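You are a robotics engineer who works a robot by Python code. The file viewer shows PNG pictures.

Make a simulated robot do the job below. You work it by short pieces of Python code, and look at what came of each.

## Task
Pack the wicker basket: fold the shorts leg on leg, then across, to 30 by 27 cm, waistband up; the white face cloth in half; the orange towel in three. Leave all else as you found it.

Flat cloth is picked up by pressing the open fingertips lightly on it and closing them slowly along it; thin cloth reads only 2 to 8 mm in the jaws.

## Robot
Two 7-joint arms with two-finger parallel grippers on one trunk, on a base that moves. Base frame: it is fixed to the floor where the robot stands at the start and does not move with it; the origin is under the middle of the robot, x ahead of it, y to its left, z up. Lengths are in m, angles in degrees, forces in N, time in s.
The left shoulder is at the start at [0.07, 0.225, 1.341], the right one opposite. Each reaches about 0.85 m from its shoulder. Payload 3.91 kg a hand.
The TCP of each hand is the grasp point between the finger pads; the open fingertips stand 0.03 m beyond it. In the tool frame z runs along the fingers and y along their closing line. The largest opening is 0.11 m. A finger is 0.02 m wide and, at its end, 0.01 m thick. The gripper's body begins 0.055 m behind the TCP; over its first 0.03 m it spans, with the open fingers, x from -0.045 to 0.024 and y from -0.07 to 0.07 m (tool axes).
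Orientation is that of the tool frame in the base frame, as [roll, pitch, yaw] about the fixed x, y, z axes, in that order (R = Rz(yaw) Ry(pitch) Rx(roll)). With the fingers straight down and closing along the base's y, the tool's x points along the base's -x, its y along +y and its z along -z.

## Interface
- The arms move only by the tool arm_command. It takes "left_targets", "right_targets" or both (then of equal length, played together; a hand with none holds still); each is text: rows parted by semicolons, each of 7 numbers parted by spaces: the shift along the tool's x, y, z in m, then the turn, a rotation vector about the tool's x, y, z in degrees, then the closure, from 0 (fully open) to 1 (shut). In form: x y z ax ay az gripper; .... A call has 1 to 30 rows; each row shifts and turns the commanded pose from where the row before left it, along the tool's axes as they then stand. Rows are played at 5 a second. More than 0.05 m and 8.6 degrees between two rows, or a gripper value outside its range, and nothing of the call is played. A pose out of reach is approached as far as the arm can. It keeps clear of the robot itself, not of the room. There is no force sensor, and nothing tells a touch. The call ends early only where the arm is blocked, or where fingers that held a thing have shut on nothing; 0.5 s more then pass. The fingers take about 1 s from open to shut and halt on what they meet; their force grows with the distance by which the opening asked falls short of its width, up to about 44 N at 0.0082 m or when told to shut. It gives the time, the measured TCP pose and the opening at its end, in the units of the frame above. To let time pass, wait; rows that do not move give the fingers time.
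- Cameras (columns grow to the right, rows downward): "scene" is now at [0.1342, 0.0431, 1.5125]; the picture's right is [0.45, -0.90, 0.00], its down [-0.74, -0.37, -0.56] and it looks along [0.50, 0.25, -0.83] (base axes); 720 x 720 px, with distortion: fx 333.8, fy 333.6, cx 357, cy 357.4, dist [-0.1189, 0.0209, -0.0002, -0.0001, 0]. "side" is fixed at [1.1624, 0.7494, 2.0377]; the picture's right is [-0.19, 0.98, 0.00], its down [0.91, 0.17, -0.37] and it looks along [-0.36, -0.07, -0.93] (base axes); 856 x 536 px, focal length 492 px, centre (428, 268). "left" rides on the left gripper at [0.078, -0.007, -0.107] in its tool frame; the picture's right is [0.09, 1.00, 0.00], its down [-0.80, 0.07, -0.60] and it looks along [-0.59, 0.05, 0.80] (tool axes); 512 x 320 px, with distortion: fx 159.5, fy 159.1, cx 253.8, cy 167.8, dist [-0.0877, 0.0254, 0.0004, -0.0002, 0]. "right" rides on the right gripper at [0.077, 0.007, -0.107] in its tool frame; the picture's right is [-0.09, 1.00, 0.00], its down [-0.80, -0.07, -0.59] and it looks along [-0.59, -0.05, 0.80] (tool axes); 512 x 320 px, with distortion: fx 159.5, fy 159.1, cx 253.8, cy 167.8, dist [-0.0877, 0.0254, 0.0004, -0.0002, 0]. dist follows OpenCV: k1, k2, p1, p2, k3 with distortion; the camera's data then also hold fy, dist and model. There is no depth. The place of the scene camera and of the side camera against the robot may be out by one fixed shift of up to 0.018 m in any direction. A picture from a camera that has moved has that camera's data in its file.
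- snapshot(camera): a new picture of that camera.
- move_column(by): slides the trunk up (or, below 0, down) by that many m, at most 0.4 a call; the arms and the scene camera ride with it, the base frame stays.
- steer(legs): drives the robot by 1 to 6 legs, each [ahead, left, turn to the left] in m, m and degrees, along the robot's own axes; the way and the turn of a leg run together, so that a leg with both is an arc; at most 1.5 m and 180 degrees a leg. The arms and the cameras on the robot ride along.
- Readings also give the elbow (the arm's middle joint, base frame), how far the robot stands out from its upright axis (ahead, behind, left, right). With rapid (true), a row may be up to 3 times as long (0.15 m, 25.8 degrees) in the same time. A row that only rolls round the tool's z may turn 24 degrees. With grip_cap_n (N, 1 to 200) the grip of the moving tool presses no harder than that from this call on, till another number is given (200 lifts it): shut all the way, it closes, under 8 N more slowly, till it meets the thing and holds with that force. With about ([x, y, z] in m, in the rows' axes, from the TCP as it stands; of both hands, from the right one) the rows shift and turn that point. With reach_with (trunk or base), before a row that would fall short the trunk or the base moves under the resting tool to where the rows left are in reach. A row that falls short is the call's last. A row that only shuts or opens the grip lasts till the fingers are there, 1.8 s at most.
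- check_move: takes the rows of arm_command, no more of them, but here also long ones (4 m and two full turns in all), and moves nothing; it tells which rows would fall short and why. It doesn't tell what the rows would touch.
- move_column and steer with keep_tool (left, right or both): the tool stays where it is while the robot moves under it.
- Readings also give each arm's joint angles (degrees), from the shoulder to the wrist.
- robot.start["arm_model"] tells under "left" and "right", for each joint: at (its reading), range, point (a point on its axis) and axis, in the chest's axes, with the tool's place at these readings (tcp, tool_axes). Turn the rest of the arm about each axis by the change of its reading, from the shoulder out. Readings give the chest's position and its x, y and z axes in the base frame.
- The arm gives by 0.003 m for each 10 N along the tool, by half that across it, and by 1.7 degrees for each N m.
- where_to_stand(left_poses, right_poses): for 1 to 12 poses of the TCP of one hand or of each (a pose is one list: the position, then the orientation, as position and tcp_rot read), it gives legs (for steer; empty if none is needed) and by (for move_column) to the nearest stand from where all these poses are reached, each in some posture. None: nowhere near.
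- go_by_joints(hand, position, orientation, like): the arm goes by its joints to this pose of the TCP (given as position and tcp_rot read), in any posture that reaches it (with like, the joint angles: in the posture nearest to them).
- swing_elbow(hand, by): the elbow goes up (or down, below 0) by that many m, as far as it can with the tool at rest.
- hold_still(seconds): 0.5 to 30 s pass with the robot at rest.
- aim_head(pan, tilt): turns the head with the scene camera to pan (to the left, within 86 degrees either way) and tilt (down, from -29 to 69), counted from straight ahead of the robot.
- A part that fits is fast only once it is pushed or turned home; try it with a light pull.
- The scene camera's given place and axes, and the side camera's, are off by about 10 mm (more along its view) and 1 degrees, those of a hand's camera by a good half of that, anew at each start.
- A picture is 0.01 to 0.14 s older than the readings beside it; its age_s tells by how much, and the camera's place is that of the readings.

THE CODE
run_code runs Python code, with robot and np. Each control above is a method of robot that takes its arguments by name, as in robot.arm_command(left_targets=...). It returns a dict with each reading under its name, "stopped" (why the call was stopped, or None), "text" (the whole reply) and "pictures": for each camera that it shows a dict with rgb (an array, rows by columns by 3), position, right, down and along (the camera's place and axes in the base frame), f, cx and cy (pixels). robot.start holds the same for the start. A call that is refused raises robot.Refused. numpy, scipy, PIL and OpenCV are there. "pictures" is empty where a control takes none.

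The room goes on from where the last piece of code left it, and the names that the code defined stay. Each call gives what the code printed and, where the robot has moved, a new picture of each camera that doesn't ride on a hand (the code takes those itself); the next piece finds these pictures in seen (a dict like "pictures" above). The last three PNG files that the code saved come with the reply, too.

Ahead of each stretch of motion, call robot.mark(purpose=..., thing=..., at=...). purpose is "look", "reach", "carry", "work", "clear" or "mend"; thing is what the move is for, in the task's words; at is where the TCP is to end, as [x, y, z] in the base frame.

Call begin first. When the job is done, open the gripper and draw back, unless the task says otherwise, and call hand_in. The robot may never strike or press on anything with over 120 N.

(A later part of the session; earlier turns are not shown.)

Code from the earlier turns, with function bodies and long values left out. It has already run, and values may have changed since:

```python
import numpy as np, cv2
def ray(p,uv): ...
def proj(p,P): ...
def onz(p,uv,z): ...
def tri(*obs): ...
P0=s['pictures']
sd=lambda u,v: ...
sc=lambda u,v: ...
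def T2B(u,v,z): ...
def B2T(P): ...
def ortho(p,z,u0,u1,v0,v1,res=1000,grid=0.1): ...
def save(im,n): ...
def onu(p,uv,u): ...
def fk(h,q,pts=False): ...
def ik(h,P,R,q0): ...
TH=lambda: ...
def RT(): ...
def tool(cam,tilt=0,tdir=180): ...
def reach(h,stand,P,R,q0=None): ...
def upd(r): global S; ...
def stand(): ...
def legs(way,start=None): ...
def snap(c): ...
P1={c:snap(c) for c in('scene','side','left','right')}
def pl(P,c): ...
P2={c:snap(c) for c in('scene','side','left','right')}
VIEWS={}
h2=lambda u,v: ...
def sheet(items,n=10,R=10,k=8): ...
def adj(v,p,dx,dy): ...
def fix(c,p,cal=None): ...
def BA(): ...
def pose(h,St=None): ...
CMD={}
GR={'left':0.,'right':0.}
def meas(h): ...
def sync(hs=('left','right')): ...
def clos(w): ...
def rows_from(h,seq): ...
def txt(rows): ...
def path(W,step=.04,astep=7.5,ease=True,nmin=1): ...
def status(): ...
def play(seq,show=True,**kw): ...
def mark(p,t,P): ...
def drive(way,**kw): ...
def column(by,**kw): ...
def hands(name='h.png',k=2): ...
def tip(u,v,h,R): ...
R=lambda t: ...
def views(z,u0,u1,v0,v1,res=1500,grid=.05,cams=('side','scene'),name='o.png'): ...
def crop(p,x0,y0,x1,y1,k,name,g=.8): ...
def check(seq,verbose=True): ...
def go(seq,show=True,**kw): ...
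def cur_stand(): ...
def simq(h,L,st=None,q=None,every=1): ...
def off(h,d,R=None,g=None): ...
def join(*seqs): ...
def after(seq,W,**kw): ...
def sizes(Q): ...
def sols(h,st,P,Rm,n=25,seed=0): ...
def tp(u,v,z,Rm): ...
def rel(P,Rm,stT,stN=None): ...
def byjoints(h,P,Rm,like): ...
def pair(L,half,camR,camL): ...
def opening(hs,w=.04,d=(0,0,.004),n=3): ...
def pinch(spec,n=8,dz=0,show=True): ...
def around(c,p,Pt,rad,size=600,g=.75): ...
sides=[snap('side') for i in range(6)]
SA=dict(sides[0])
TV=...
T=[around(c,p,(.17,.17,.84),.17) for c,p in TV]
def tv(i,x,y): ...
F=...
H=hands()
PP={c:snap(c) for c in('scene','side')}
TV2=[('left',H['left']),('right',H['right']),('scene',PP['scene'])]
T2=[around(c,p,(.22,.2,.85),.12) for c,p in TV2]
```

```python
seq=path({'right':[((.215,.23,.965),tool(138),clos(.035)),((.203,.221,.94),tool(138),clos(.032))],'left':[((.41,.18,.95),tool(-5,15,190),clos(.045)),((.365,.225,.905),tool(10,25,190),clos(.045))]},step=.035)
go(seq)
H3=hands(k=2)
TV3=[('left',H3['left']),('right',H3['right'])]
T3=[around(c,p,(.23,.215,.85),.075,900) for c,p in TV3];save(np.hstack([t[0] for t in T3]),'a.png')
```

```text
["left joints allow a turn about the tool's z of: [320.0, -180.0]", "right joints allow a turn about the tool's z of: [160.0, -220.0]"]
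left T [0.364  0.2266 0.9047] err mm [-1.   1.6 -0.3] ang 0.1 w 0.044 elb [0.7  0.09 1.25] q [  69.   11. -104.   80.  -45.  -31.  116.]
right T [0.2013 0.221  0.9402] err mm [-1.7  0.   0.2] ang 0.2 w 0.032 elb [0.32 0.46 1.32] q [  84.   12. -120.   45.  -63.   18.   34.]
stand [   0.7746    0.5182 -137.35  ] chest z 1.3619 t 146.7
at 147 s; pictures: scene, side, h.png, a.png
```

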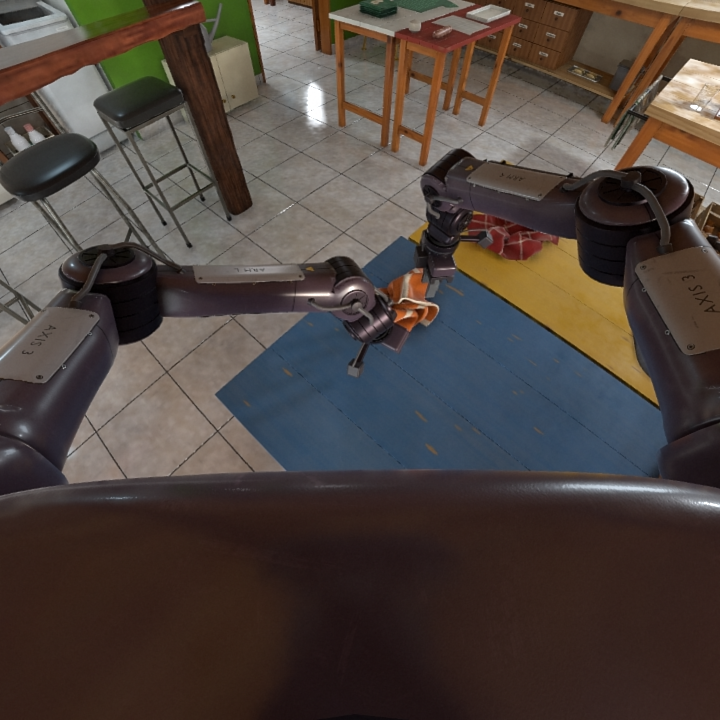

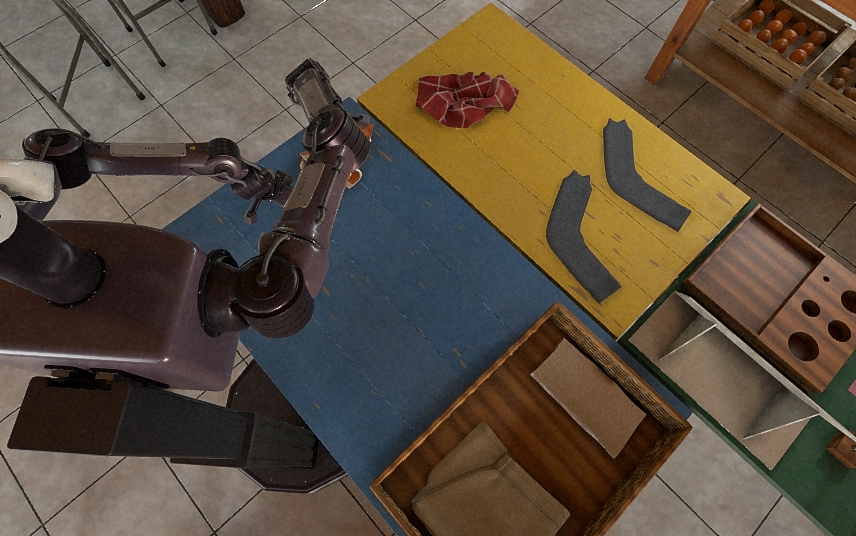

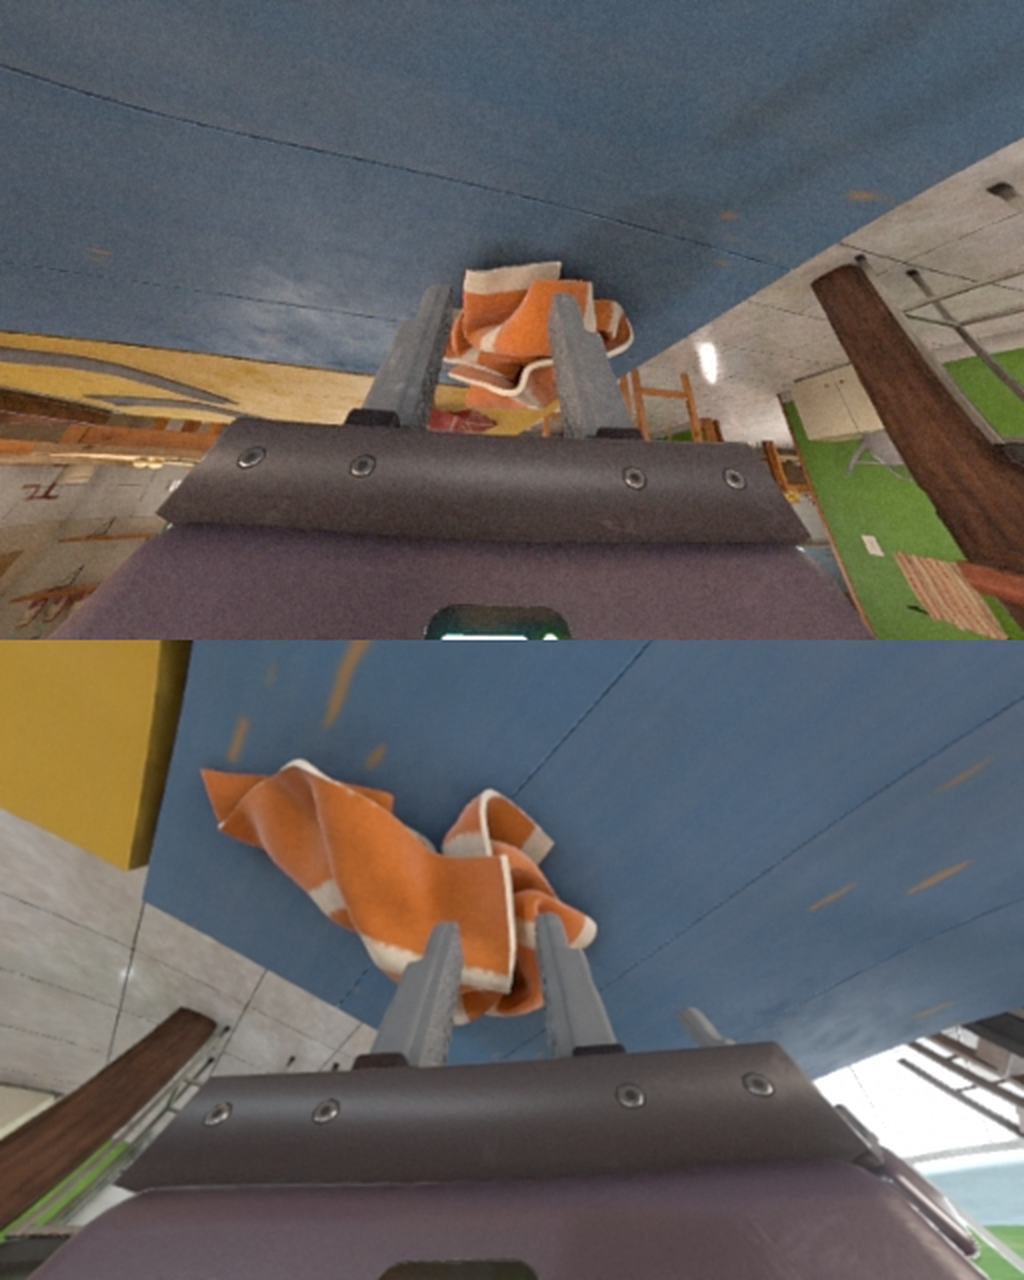

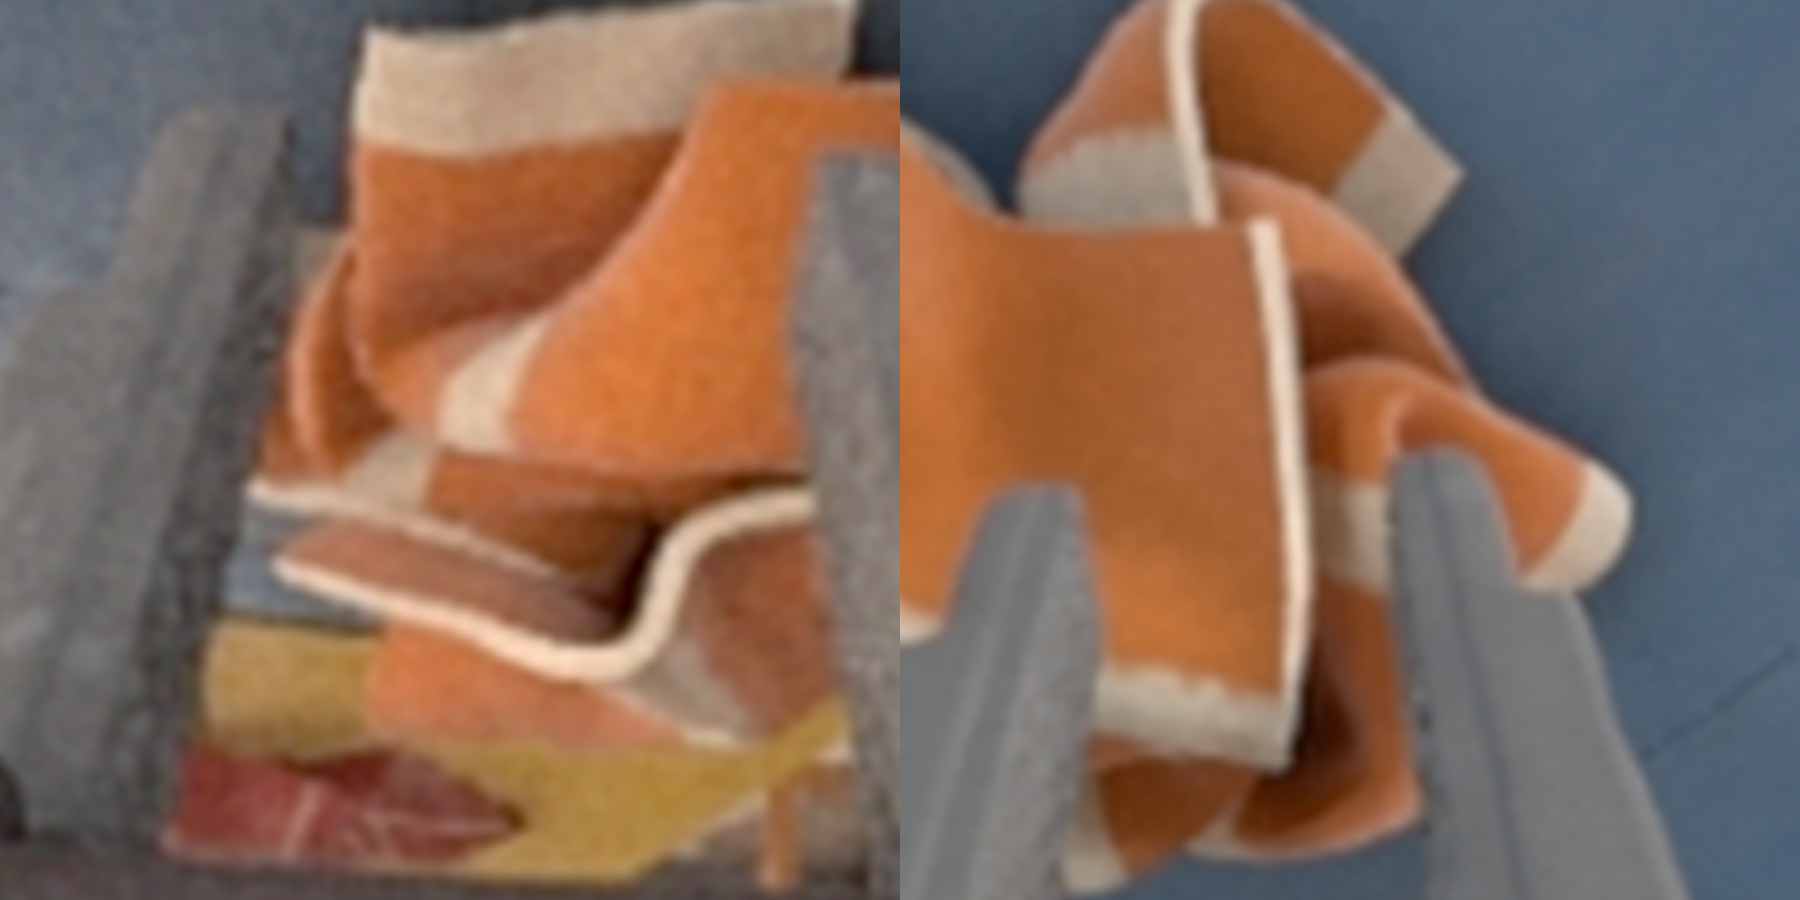

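```python
def t3(i,x,y):
    M=T3[i][1];return (fix(*TV3[i]),((x%900-M[0,2])/M[0,0],(y-M[1,2])/M[1,1]))
def t2(i,x,y):
    M=T2[i][1];return (fix(*TV2[i]),((x%600-M[0,2])/M[0,0],(y-M[1,2])/M[1,1]))
F={'C1':[t3(0,275,568),t3(1,1265,222),t2(1,858,185)],'C1b':[t3(0,275,568),t3(1,1265,222)],'S1':[t3(0,625,660),t3(1,1288,762),t2(1,897,405)],
'2nd':[t3(0,262,492),t3(1,1205,215)],'C4':[t3(0,372,30),t3(1,1632,500),t2(1,1103,315),t2(2,1477,510)],'C4 stripe in':[t3(0,358,140),t3(1,1590,462),t2(1,1070,297),t2(2,1500,472)],
'C4 other end':[t3(0,855,0),t2(2,1315,457)],'loopstripe':[t3(0,540,318),t2(1,1000,355),t2(2,1462,385)],'valley':[t3(1,1020,226),t2(1,812,203),tv(0,348,338)]}
for k,v in F.items():
    X_,e=tri(*v);print(k,B2T(X_),np.round(e,3))
# finger tips in the right camera, for the sideways check
Pp,Rr_=pose('right');pr=fix('right',H3['right'])
for z in(.02,.03):
    print(z,[(np.round((proj(pr,Pp+Rr_@np.array([.01,y,z]))[0])*T3[1][1][0,0]+T3[1][1][:,2])) for y in(-.016,.016)])
Pp,Rr_=pose('left');pr=fix('left',H3['left'])
for z in(.02,.03):
    print(z,[(np.round((proj(pr,Pp+Rr_@np.array([.01,y,z]))[0])*T3[0][1][0,0]+T3[0][1][:,2])) for y in(-.022,.022)])
```

```text
C1 [0.1919 0.2366 0.8615] [0.003 0.001 0.002]
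C1b [0.1919 0.2377 0.8607] [0.002 0.002]
S1 [0.245  0.1849 0.89  ] [0.004 0.002 0.002]
2nd [0.1876 0.2355 0.8461] [0.008 0.008]
C4 [0.2899 0.2399 0.8179] [0.003 0.004 0.002 0.006]
C4 stripe in [0.2736 0.2392 0.825 ] [0.003 0.002 0.002 0.005]
C4 other end [0.3024 0.173  0.8016] [0.003 0.003]
loopstripe [0.263  0.2084 0.8445] [0.003 0.004 0.005]
valley [0.1671 0.2032 0.8331] [0.002 0.002 0.003]
0.02 [array([179., 464.]), array([477., 439.])]
0.03 [array([190., 425.]), array([471., 400.])]
0.02 [array([310., 119.]), array([821., 155.])]
0.03 [array([325.,  66.]), array([808., 101.])]
at 147 s; pictures: none, as the robot has not moved
```

```python
Rr=tool(138,21,-42);Rl=tool(10,17,190)
Pr=np.array([.198,.224,.874]);Pl=np.array([.286,.2275,.831])
seq=path({'right':[(Pr-.03*Rr[:,2],Rr,None),(Pr-.008*Rr[:,2],Rr,None),(Pr,Rr,None)],'left':[(Pl+[.028,.004,.03],Rl,clos(.042)),(Pl+[.005,0,.008],Rl,None),(Pl,Rl,None)]},step=.012,astep=6)
go(seq)
H4=hands(k=2)
save(np.hstack([crop(H4['left'],190,100,320,200,7,None),crop(H4['right'],190,100,320,200,7,None)]),'a.png')
```

```text
11 rows: left hand would fall short: row 10 (row 10: the arm would meet the robot's body; short by 0.004 m and 0.0 degrees; the last pose is in reach with the trunk moved by -0.1 m; with reach_with the robot looks for a place from which the rows are in reach)
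Traceback (most recent call last):
  File "code57", line 5, in <module>
    go(seq)
    ~~^^^^^
  File "code25", line 8, in go
    if not check(seq,False): raise RuntimeError('not in reach; nothing moved')
                             ^^^^^^^^^^^^^^^^^^^^^^^^^^^^^^^^^^^^^^^^^^^^^^^^^
RuntimeError: not in reach; nothing moved
at 147 s; pictures: scene, side
```

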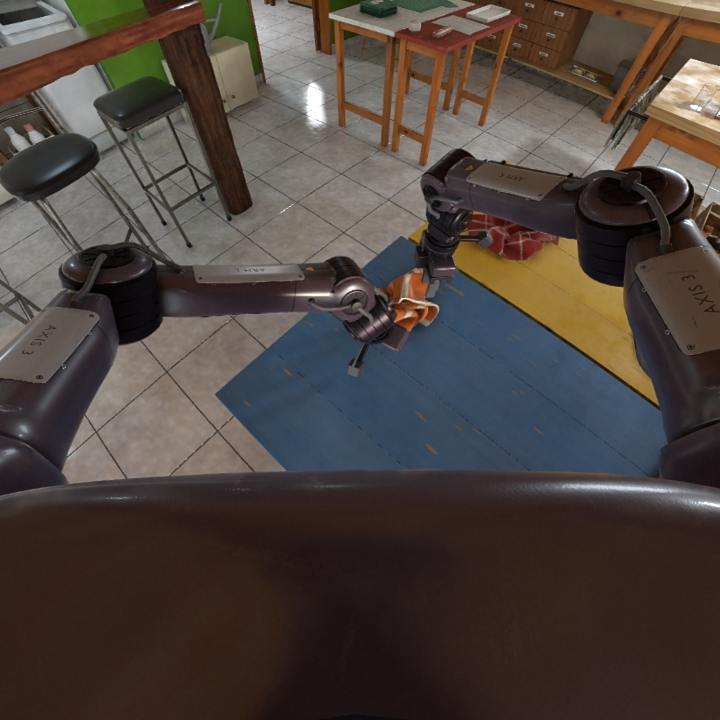

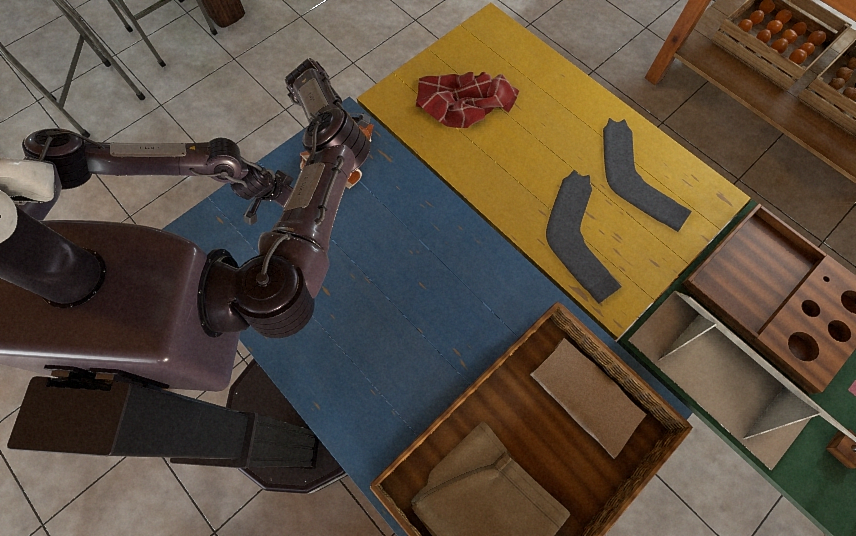

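```python
seq=path({'right':[(Pr-.03*Rr[:,2],Rr,None),(Pr-.008*Rr[:,2],Rr,None),(Pr,Rr,None)],'left':[(Pl+[.055,.002,.045],Rl,clos(.042)),(Pl+[.043,.002,.032],Rl,None),(Pl+[.04,.002,.028],Rl,None)]},step=.012,astep=6)
go(seq)
H4=hands(k=2)
save(np.hstack([crop(H4['left'],190,100,320,220,7,None),crop(H4['right'],190,100,320,220,7,None)]),'a.png')
```

```text
["left joints allow a turn about the tool's z of: [320.0, -140.0]", "right joints allow a turn about the tool's z of: [150.0, -230.0]"]
left T [0.3244 0.2304 0.8592] err mm [-1.6  0.9  0.2] ang 0.2 w 0.0408 elb [0.65 0.15 1.23] q [  65.   -4. -103.   53.  -49.  -20.  109.]
right T [0.1972 0.2251 0.8744] err mm [-0.8  1.1  0.4] ang 0.3 w 0.032 elb [0.33 0.47 1.26] q [  72.   12. -119.   26.  -49.   39.   24.]
stand [   0.7746    0.5182 -137.35  ] chest z 1.3619 t 149.3
at 149 s; pictures: scene, side, h.png, a.png
```

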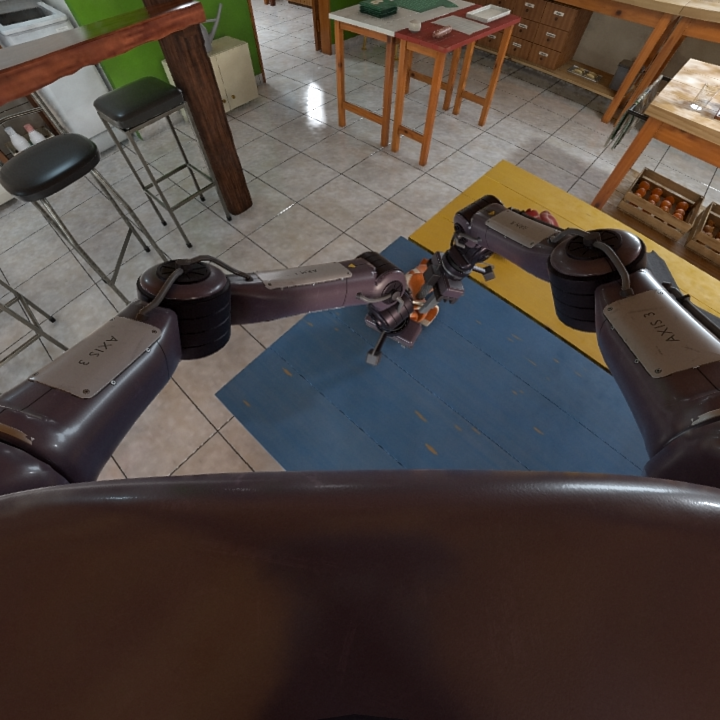

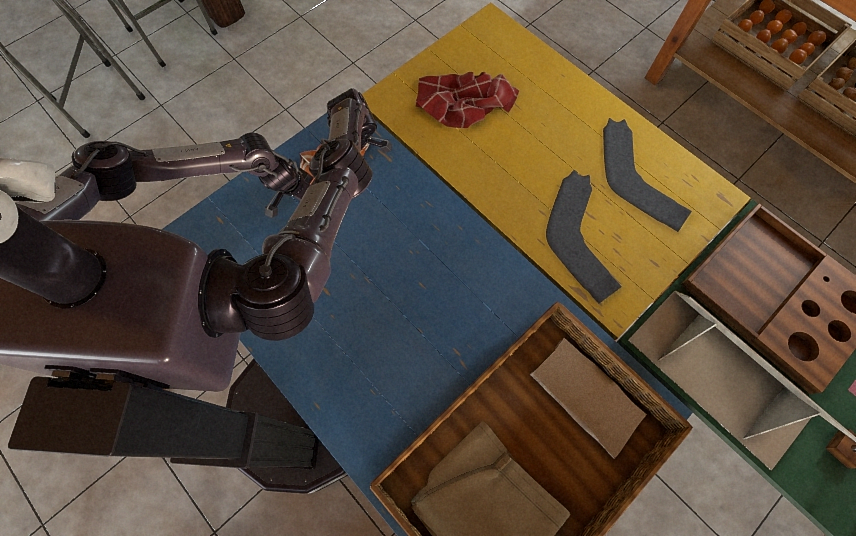

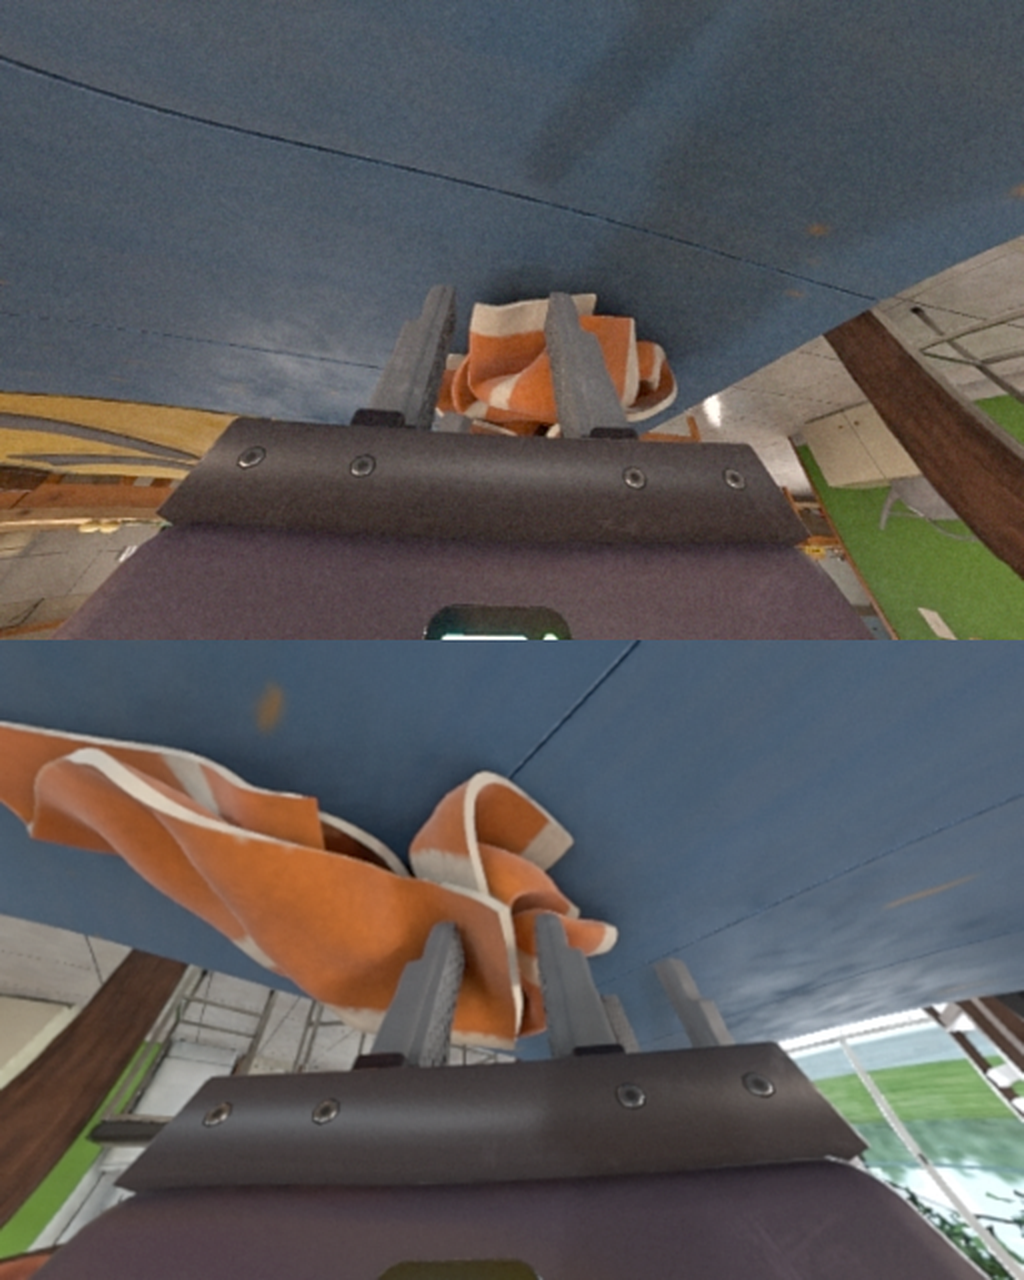

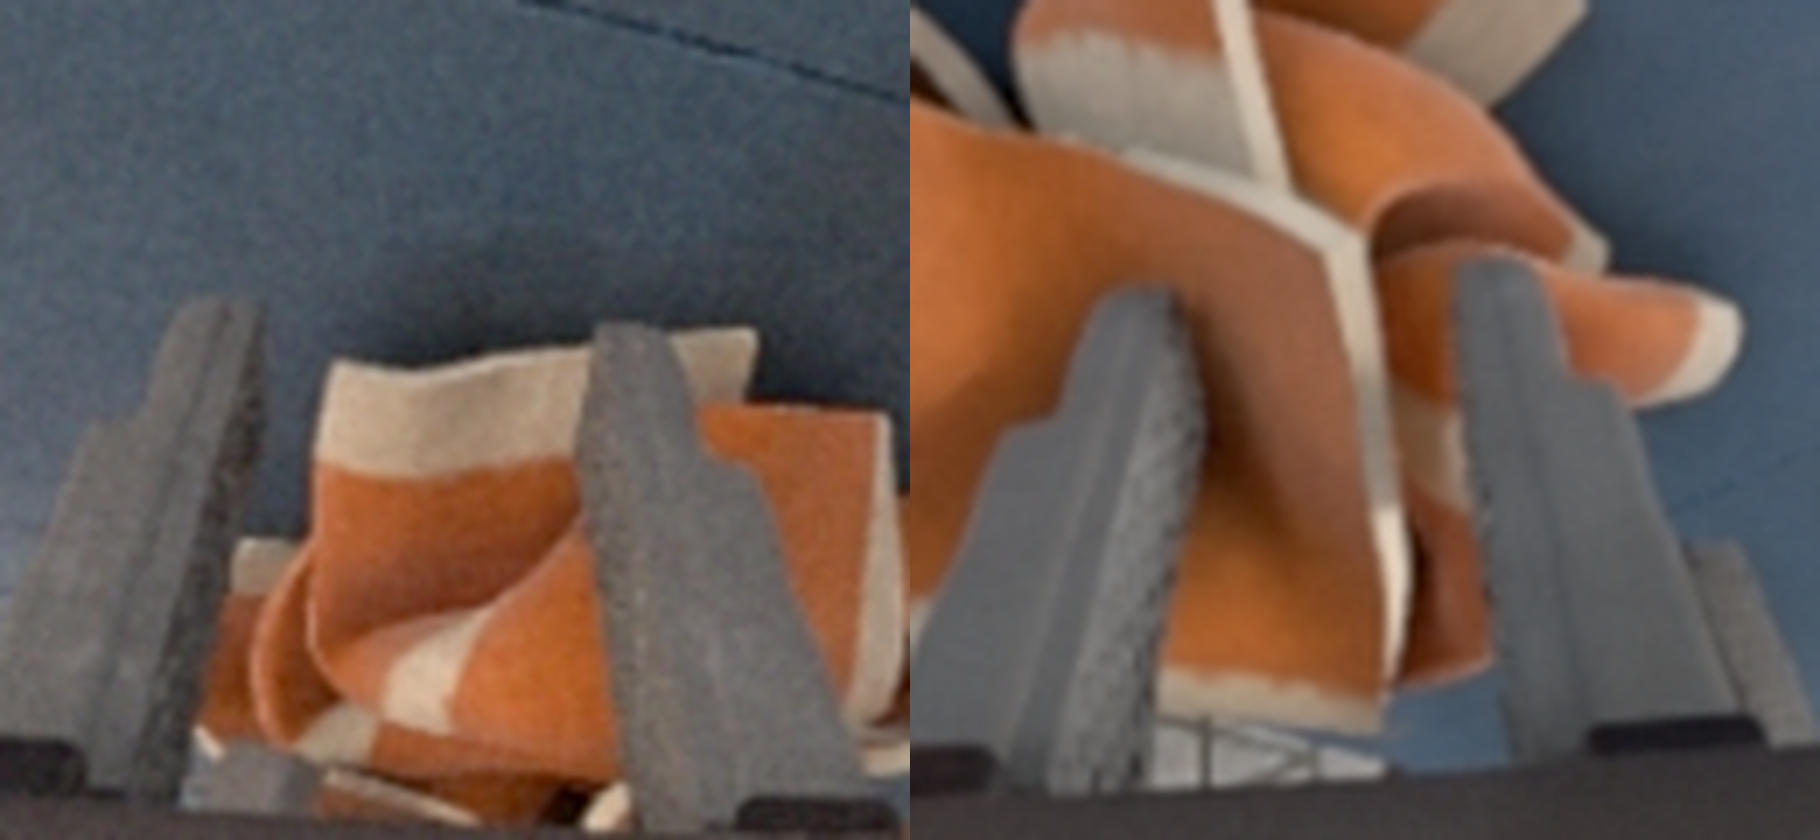

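```python
mark('reach','orange towel',Pr)
d=np.array([np.cos(np.radians(228)),np.sin(np.radians(228)),0])
P,Rm=CMD['right']
seq={'right':[(P+d*a+[0,0,b],Rm,g) for a,b,g in((.001,0,clos(.024)),(.003,.001,clos(.016)),(.005,.001,clos(.008)),(.007,.001,1.),(.008,.001,1.))]}
go(seq)
seq=path({'right':[(P+[-.022,.003,.03],tool(138,21,-42),None),(P+[-.026,.003,.036],None,None)],'left':[(Pl+[.006,0,.008],Rl,None),(Pl,Rl,None)]},step=.012)
go(seq)
H4=hands(k=2)
save(np.hstack([crop(H4['left'],190,100,320,220,7,None),crop(H4['right'],190,100,320,220,7,None)]),'a.png')
```

```text
["right joints allow a turn about the tool's z of: [140.0, -230.0]"]
left T [0.3243 0.2302 0.8591] err mm [-1.7  0.7  0.1] ang 0.2 w 0.0408 elb [0.65 0.15 1.23] q [  65.   -4. -103.   53.  -49.  -20.  109.]
right T [0.1913 0.2193 0.8744] err mm [-1.3  1.2 -0.6] ang 0.3 w 0.0032 elb [0.35 0.46 1.25] q [  71.    7. -126.   18.  -46.   46.   27.]
stand [   0.7745    0.5182 -137.35  ] chest z 1.3619 t 150.7
6 rows: left hand would fall short: row 5 (row 5: the arm would meet the robot's body; short by 0.005 m and 0.0 degrees; the last pose is in reach with the trunk moved by -0.1 m; with reach_with the robot looks for a place from which the rows are in reach)
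Traceback (most recent call last):
  File "code59", line 8, in <module>
    go(seq)
    ~~^^^^^
  File "code25", line 8, in go
    if not check(seq,False): raise RuntimeError('not in reach; nothing moved')
                             ^^^^^^^^^^^^^^^^^^^^^^^^^^^^^^^^^^^^^^^^^^^^^^^^^
RuntimeError: not in reach; nothing moved
at 151 s; pictures: scene, side
```

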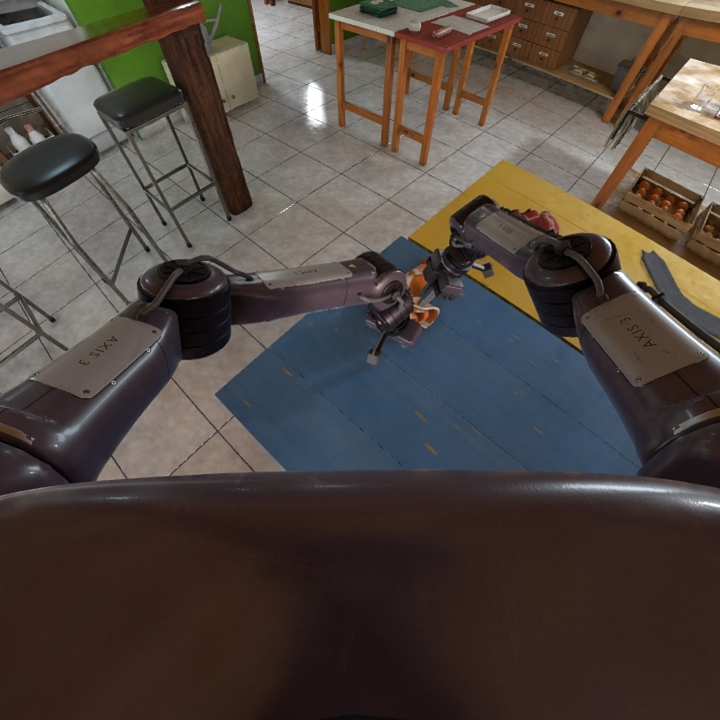

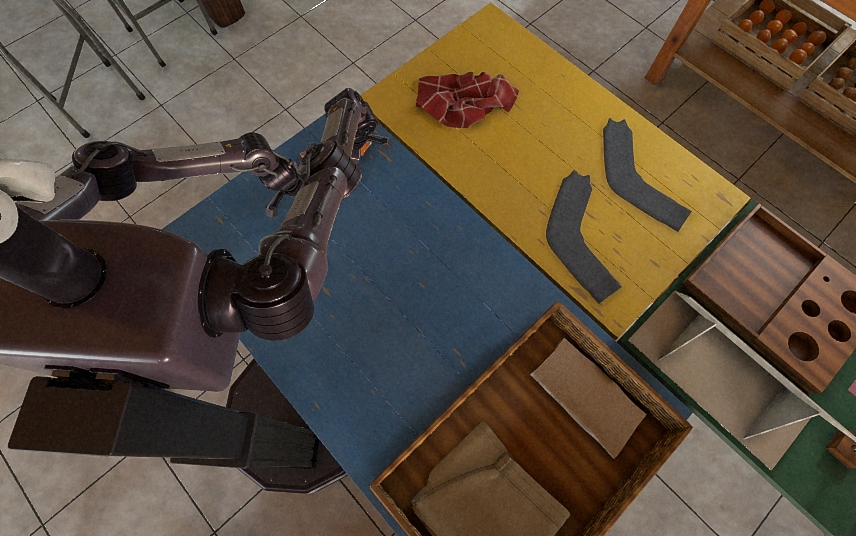

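```python
H4=hands(k=2)
for t,td in((21,190),(25,190),(28,190)):
    Rl=tool(10,t,td);Pl=np.array([.277+.021*np.sin(np.radians(t)),.2275,.8085+.021*np.cos(np.radians(t))+.01*np.sin(np.radians(t))-.002])
    seq=path({'right':[(P+[-.012,.003,.025],tool(138,19,-50),None),(P+[-.014,.003,.03],None,None)],'left':[(Pl+[.006,0,.008],Rl,None),(Pl,Rl,None)]},step=.012)
    print(t,Pl);check(seq)
```

```text
21 [0.2845 0.2275 0.8297]
6 rows: every row is in reach
25 [0.2859 0.2275 0.8298]
6 rows: every row is in reach
28 [0.2869 0.2275 0.8297]
6 rows: every row is in reach
at 155 s; pictures: scene, side, h.png
```

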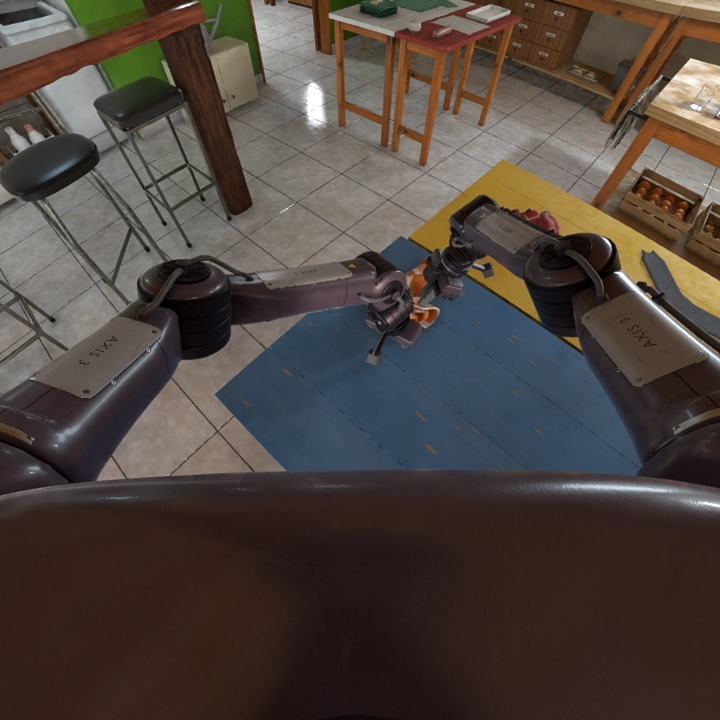

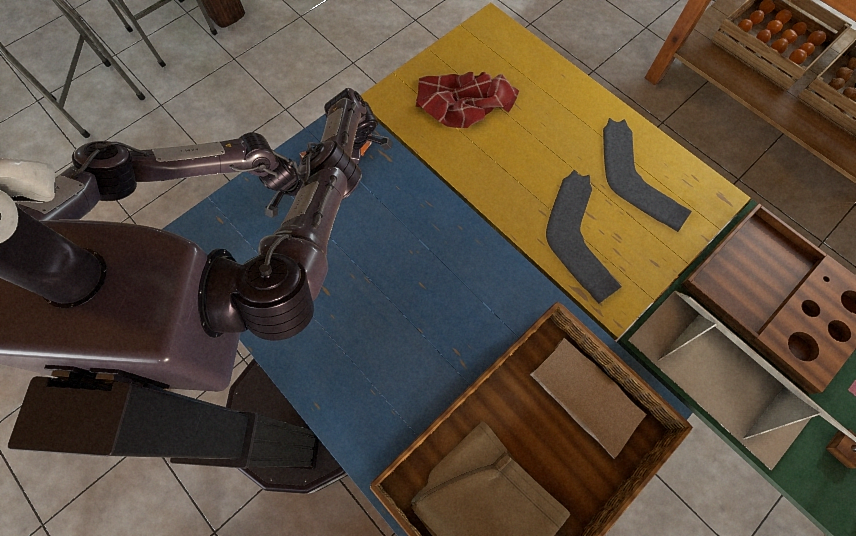

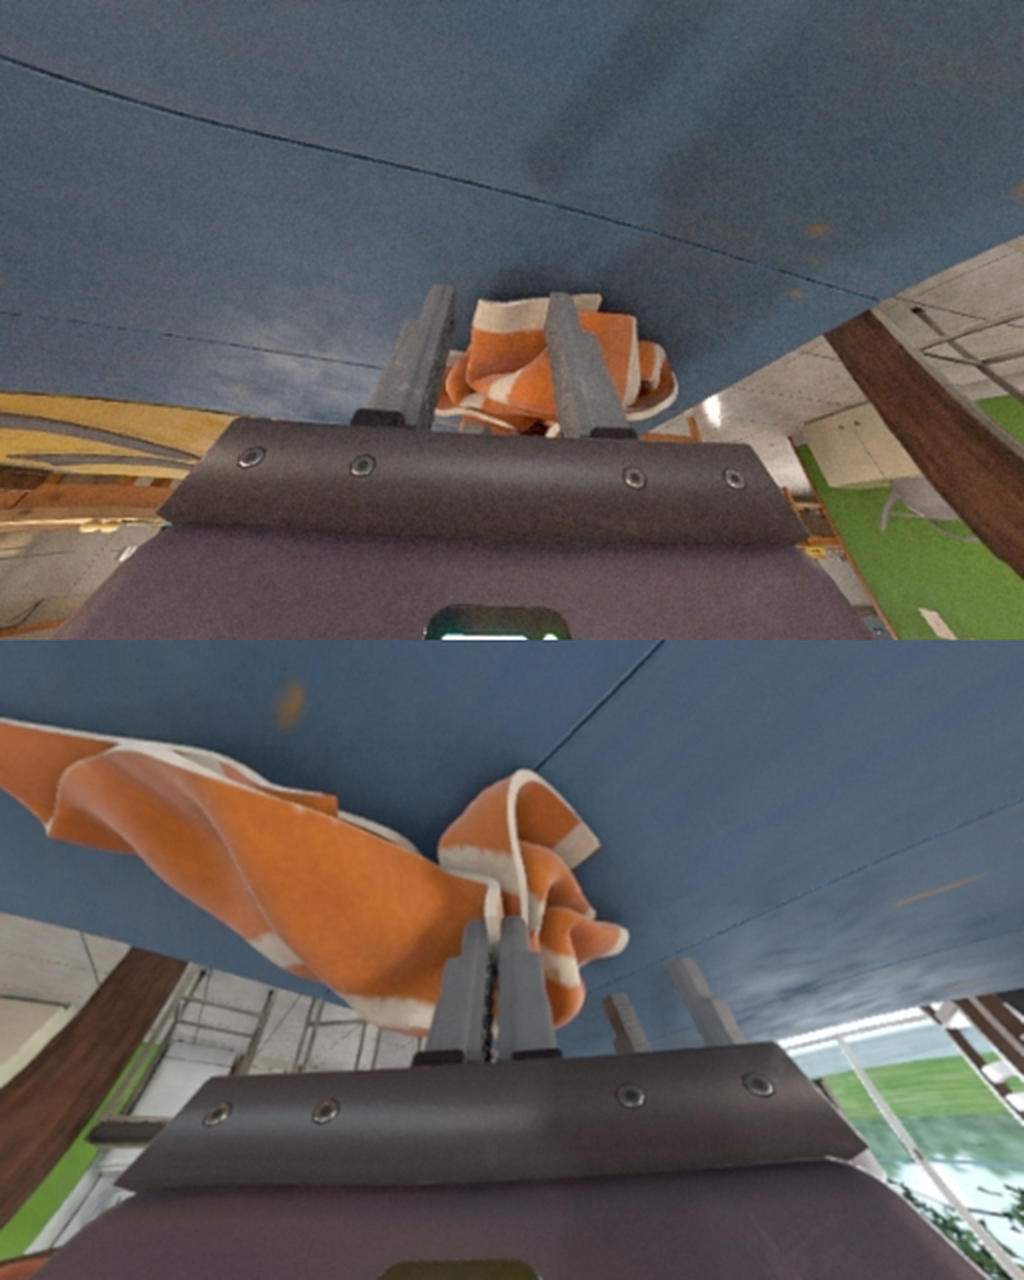

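```python
Rl=tool(10,21,190);Pl=np.array([.286,.2235,.8297])
seq=path({'right':[(P+[-.012,.003,.025],tool(138,19,-50),None),(P+[-.014,.003,.03],None,None)],'left':[(Pl+[.006,0,.008],Rl,None),(Pl,Rl,None)]},step=.012)
mark('reach','orange towel',Pl)
go(seq)
H4=hands(k=2)
save(np.hstack([crop(H4['left'],190,100,320,220,7,None),crop(H4['right'],190,100,320,220,7,None)]),'a.png')
```

```text
["left joints allow a turn about the tool's z of: [60.0, -130.0]", "right joints allow a turn about the tool's z of: [170.0, -220.0]"]
left T [0.2834 0.2244 0.8343] err mm [-2.6  0.9  4.6] ang 0.7 w 0.0408 elb [0.63 0.21 1.22] q [  60.  -15. -105.   31.  -41.  -14.  100.]
right T [0.1831 0.2282 0.9035] err mm [-0.9  1.2 -0.5] ang 0.2 w 0.0032 elb [0.31 0.49 1.28] q [  76.   17. -113.   35.  -52.   30.   22.]
stand [   0.7746    0.5182 -137.35  ] chest z 1.3619 t 158.2
at 158 s; pictures: scene, side, h.png, a.png
```

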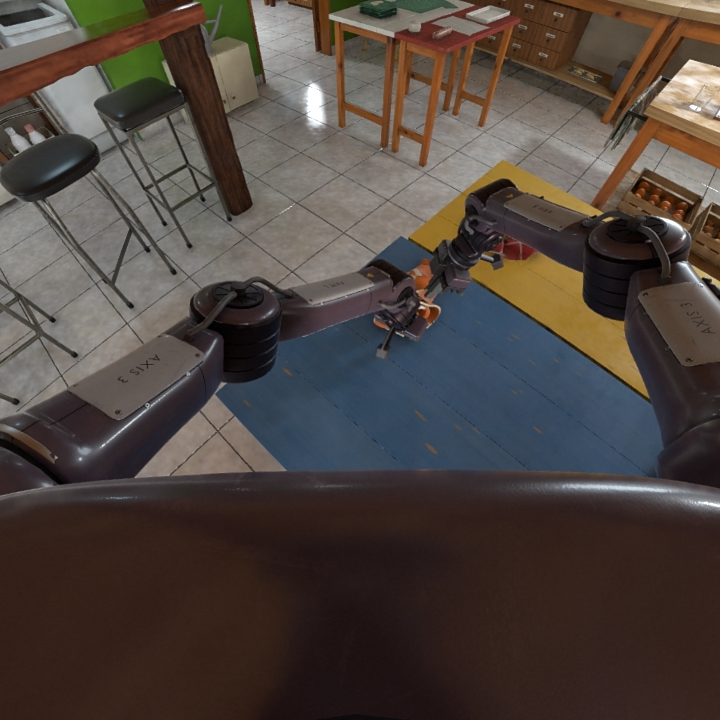

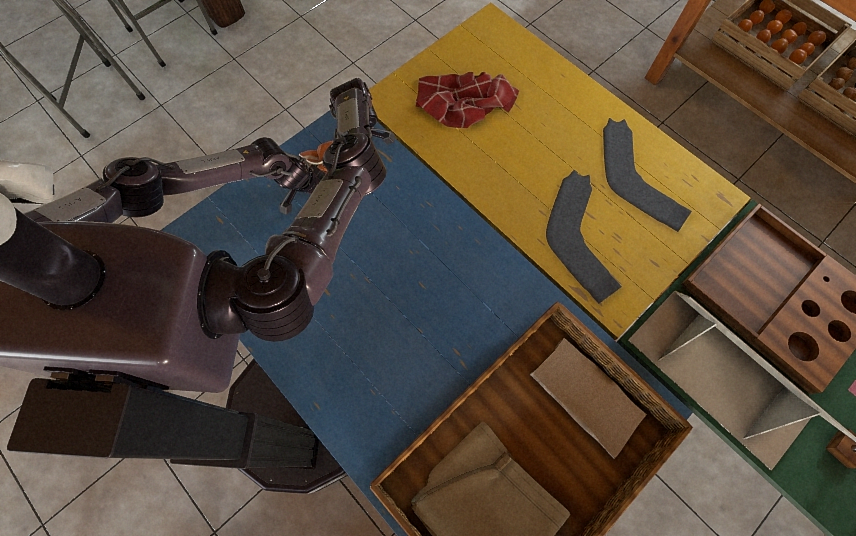

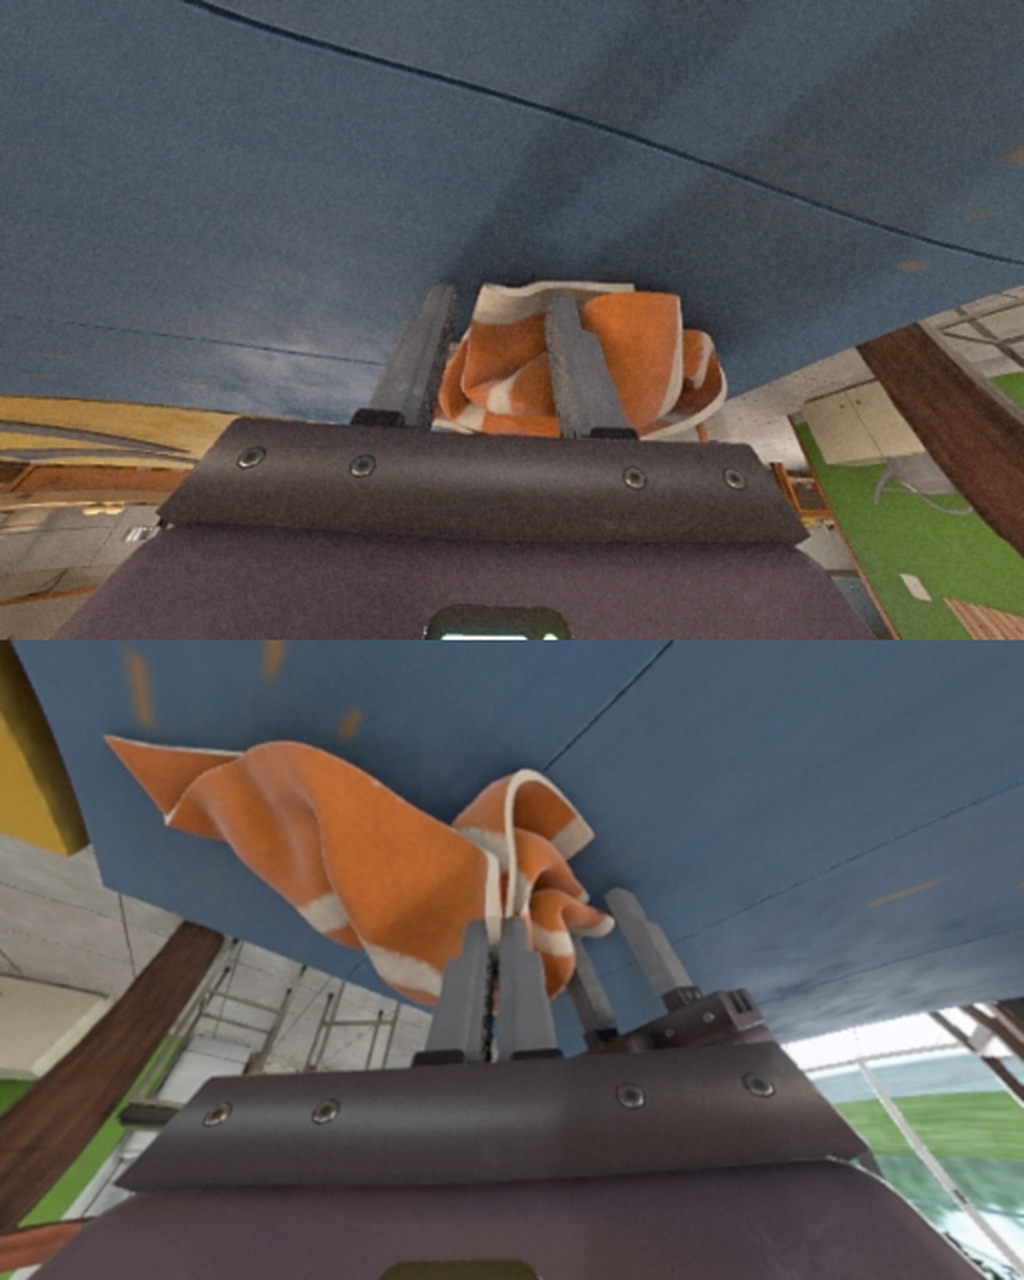

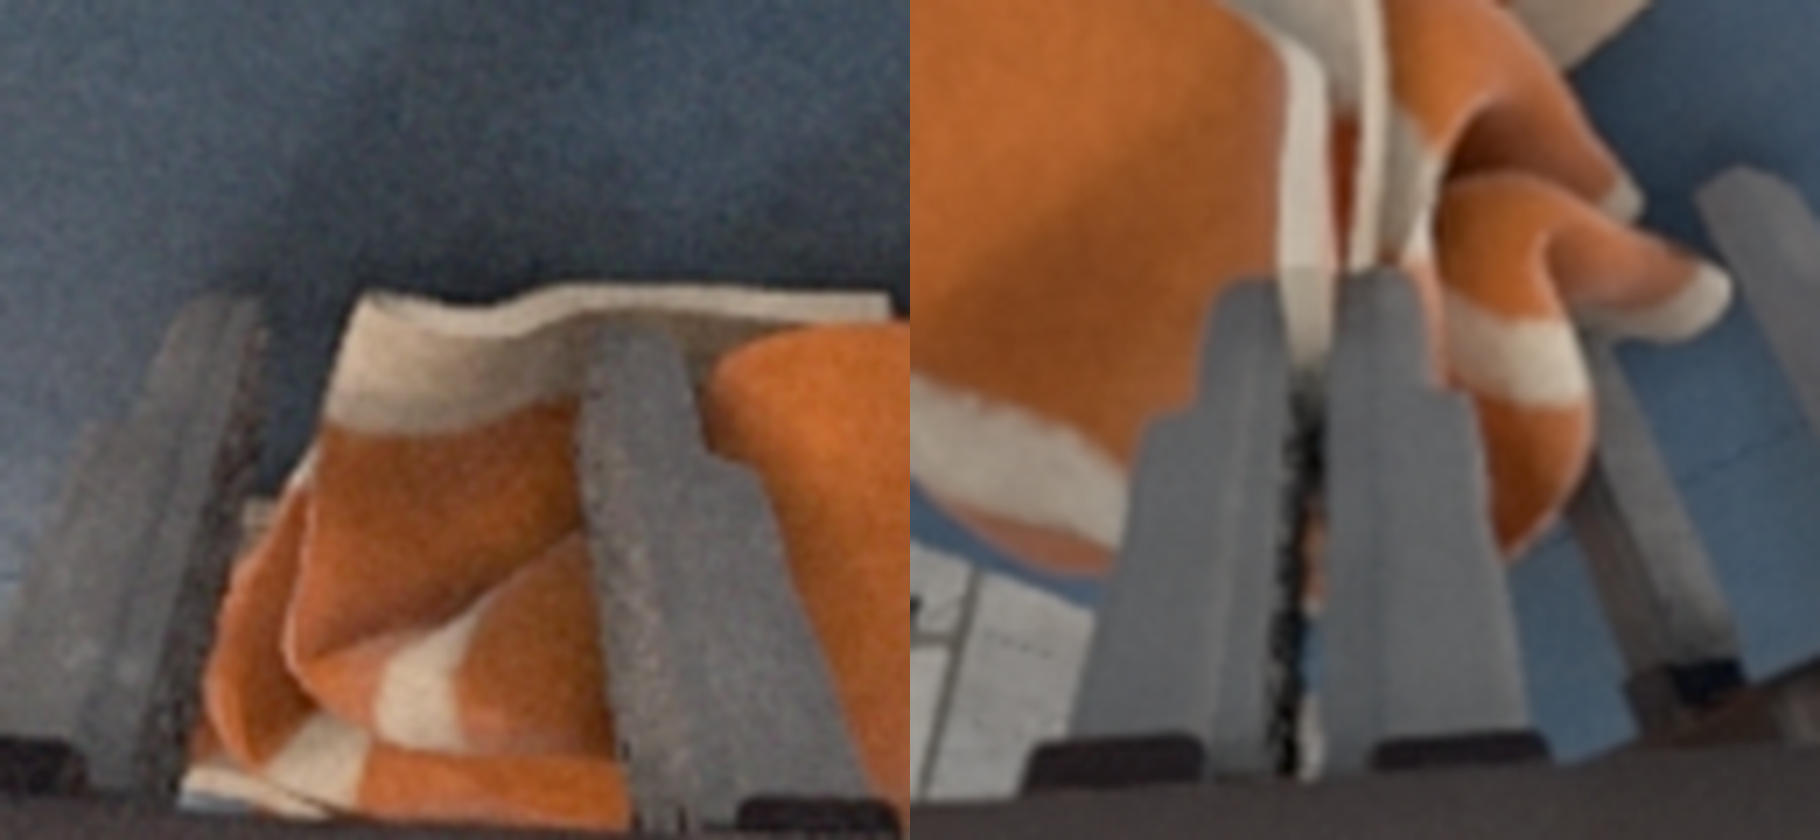

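```python
def pinchseq(spec,n=7,dz=0):
    seq={}
    for h,d in spec.items():
        P,R=CMD[h];g0=GR[h];L=[]
        for i in range(1,n+2):
            f=min(1,max(0,(i-.5)/n));L.append((P+np.array([d[0]*f,d[1]*f,dz*min(1,i/2)]),R,min(1.,g0+(1-g0)*i/n)))
        seq[h]=L
    return seq
go(pinchseq({'left':(.002,-.011)}))
H4=hands(k=2)
save(np.hstack([crop(H4['left'],190,100,320,220,7,None),crop(H4['right'],190,100,320,220,7,None)]),'a.png')
```

```text
["left joints allow a turn about the tool's z of: [80.0, -140.0]"]
left T [0.2836 0.215  0.8345] err mm [-4.4  2.5  4.8] ang 0.3 w 0.0056 elb [0.63 0.2  1.22] q [  61.  -14. -105.   31.  -41.  -13.   99.]
right T [0.1826 0.2283 0.9036] err mm [-1.4  1.3 -0.4] ang 0.2 w 0.0032 elb [0.31 0.49 1.28] q [  76.   18. -113.   35.  -52.   30.   22.]
stand [   0.7745    0.5183 -137.35  ] chest z 1.3619 t 160.4
at 161 s; pictures: scene, side, h.png, a.png
```

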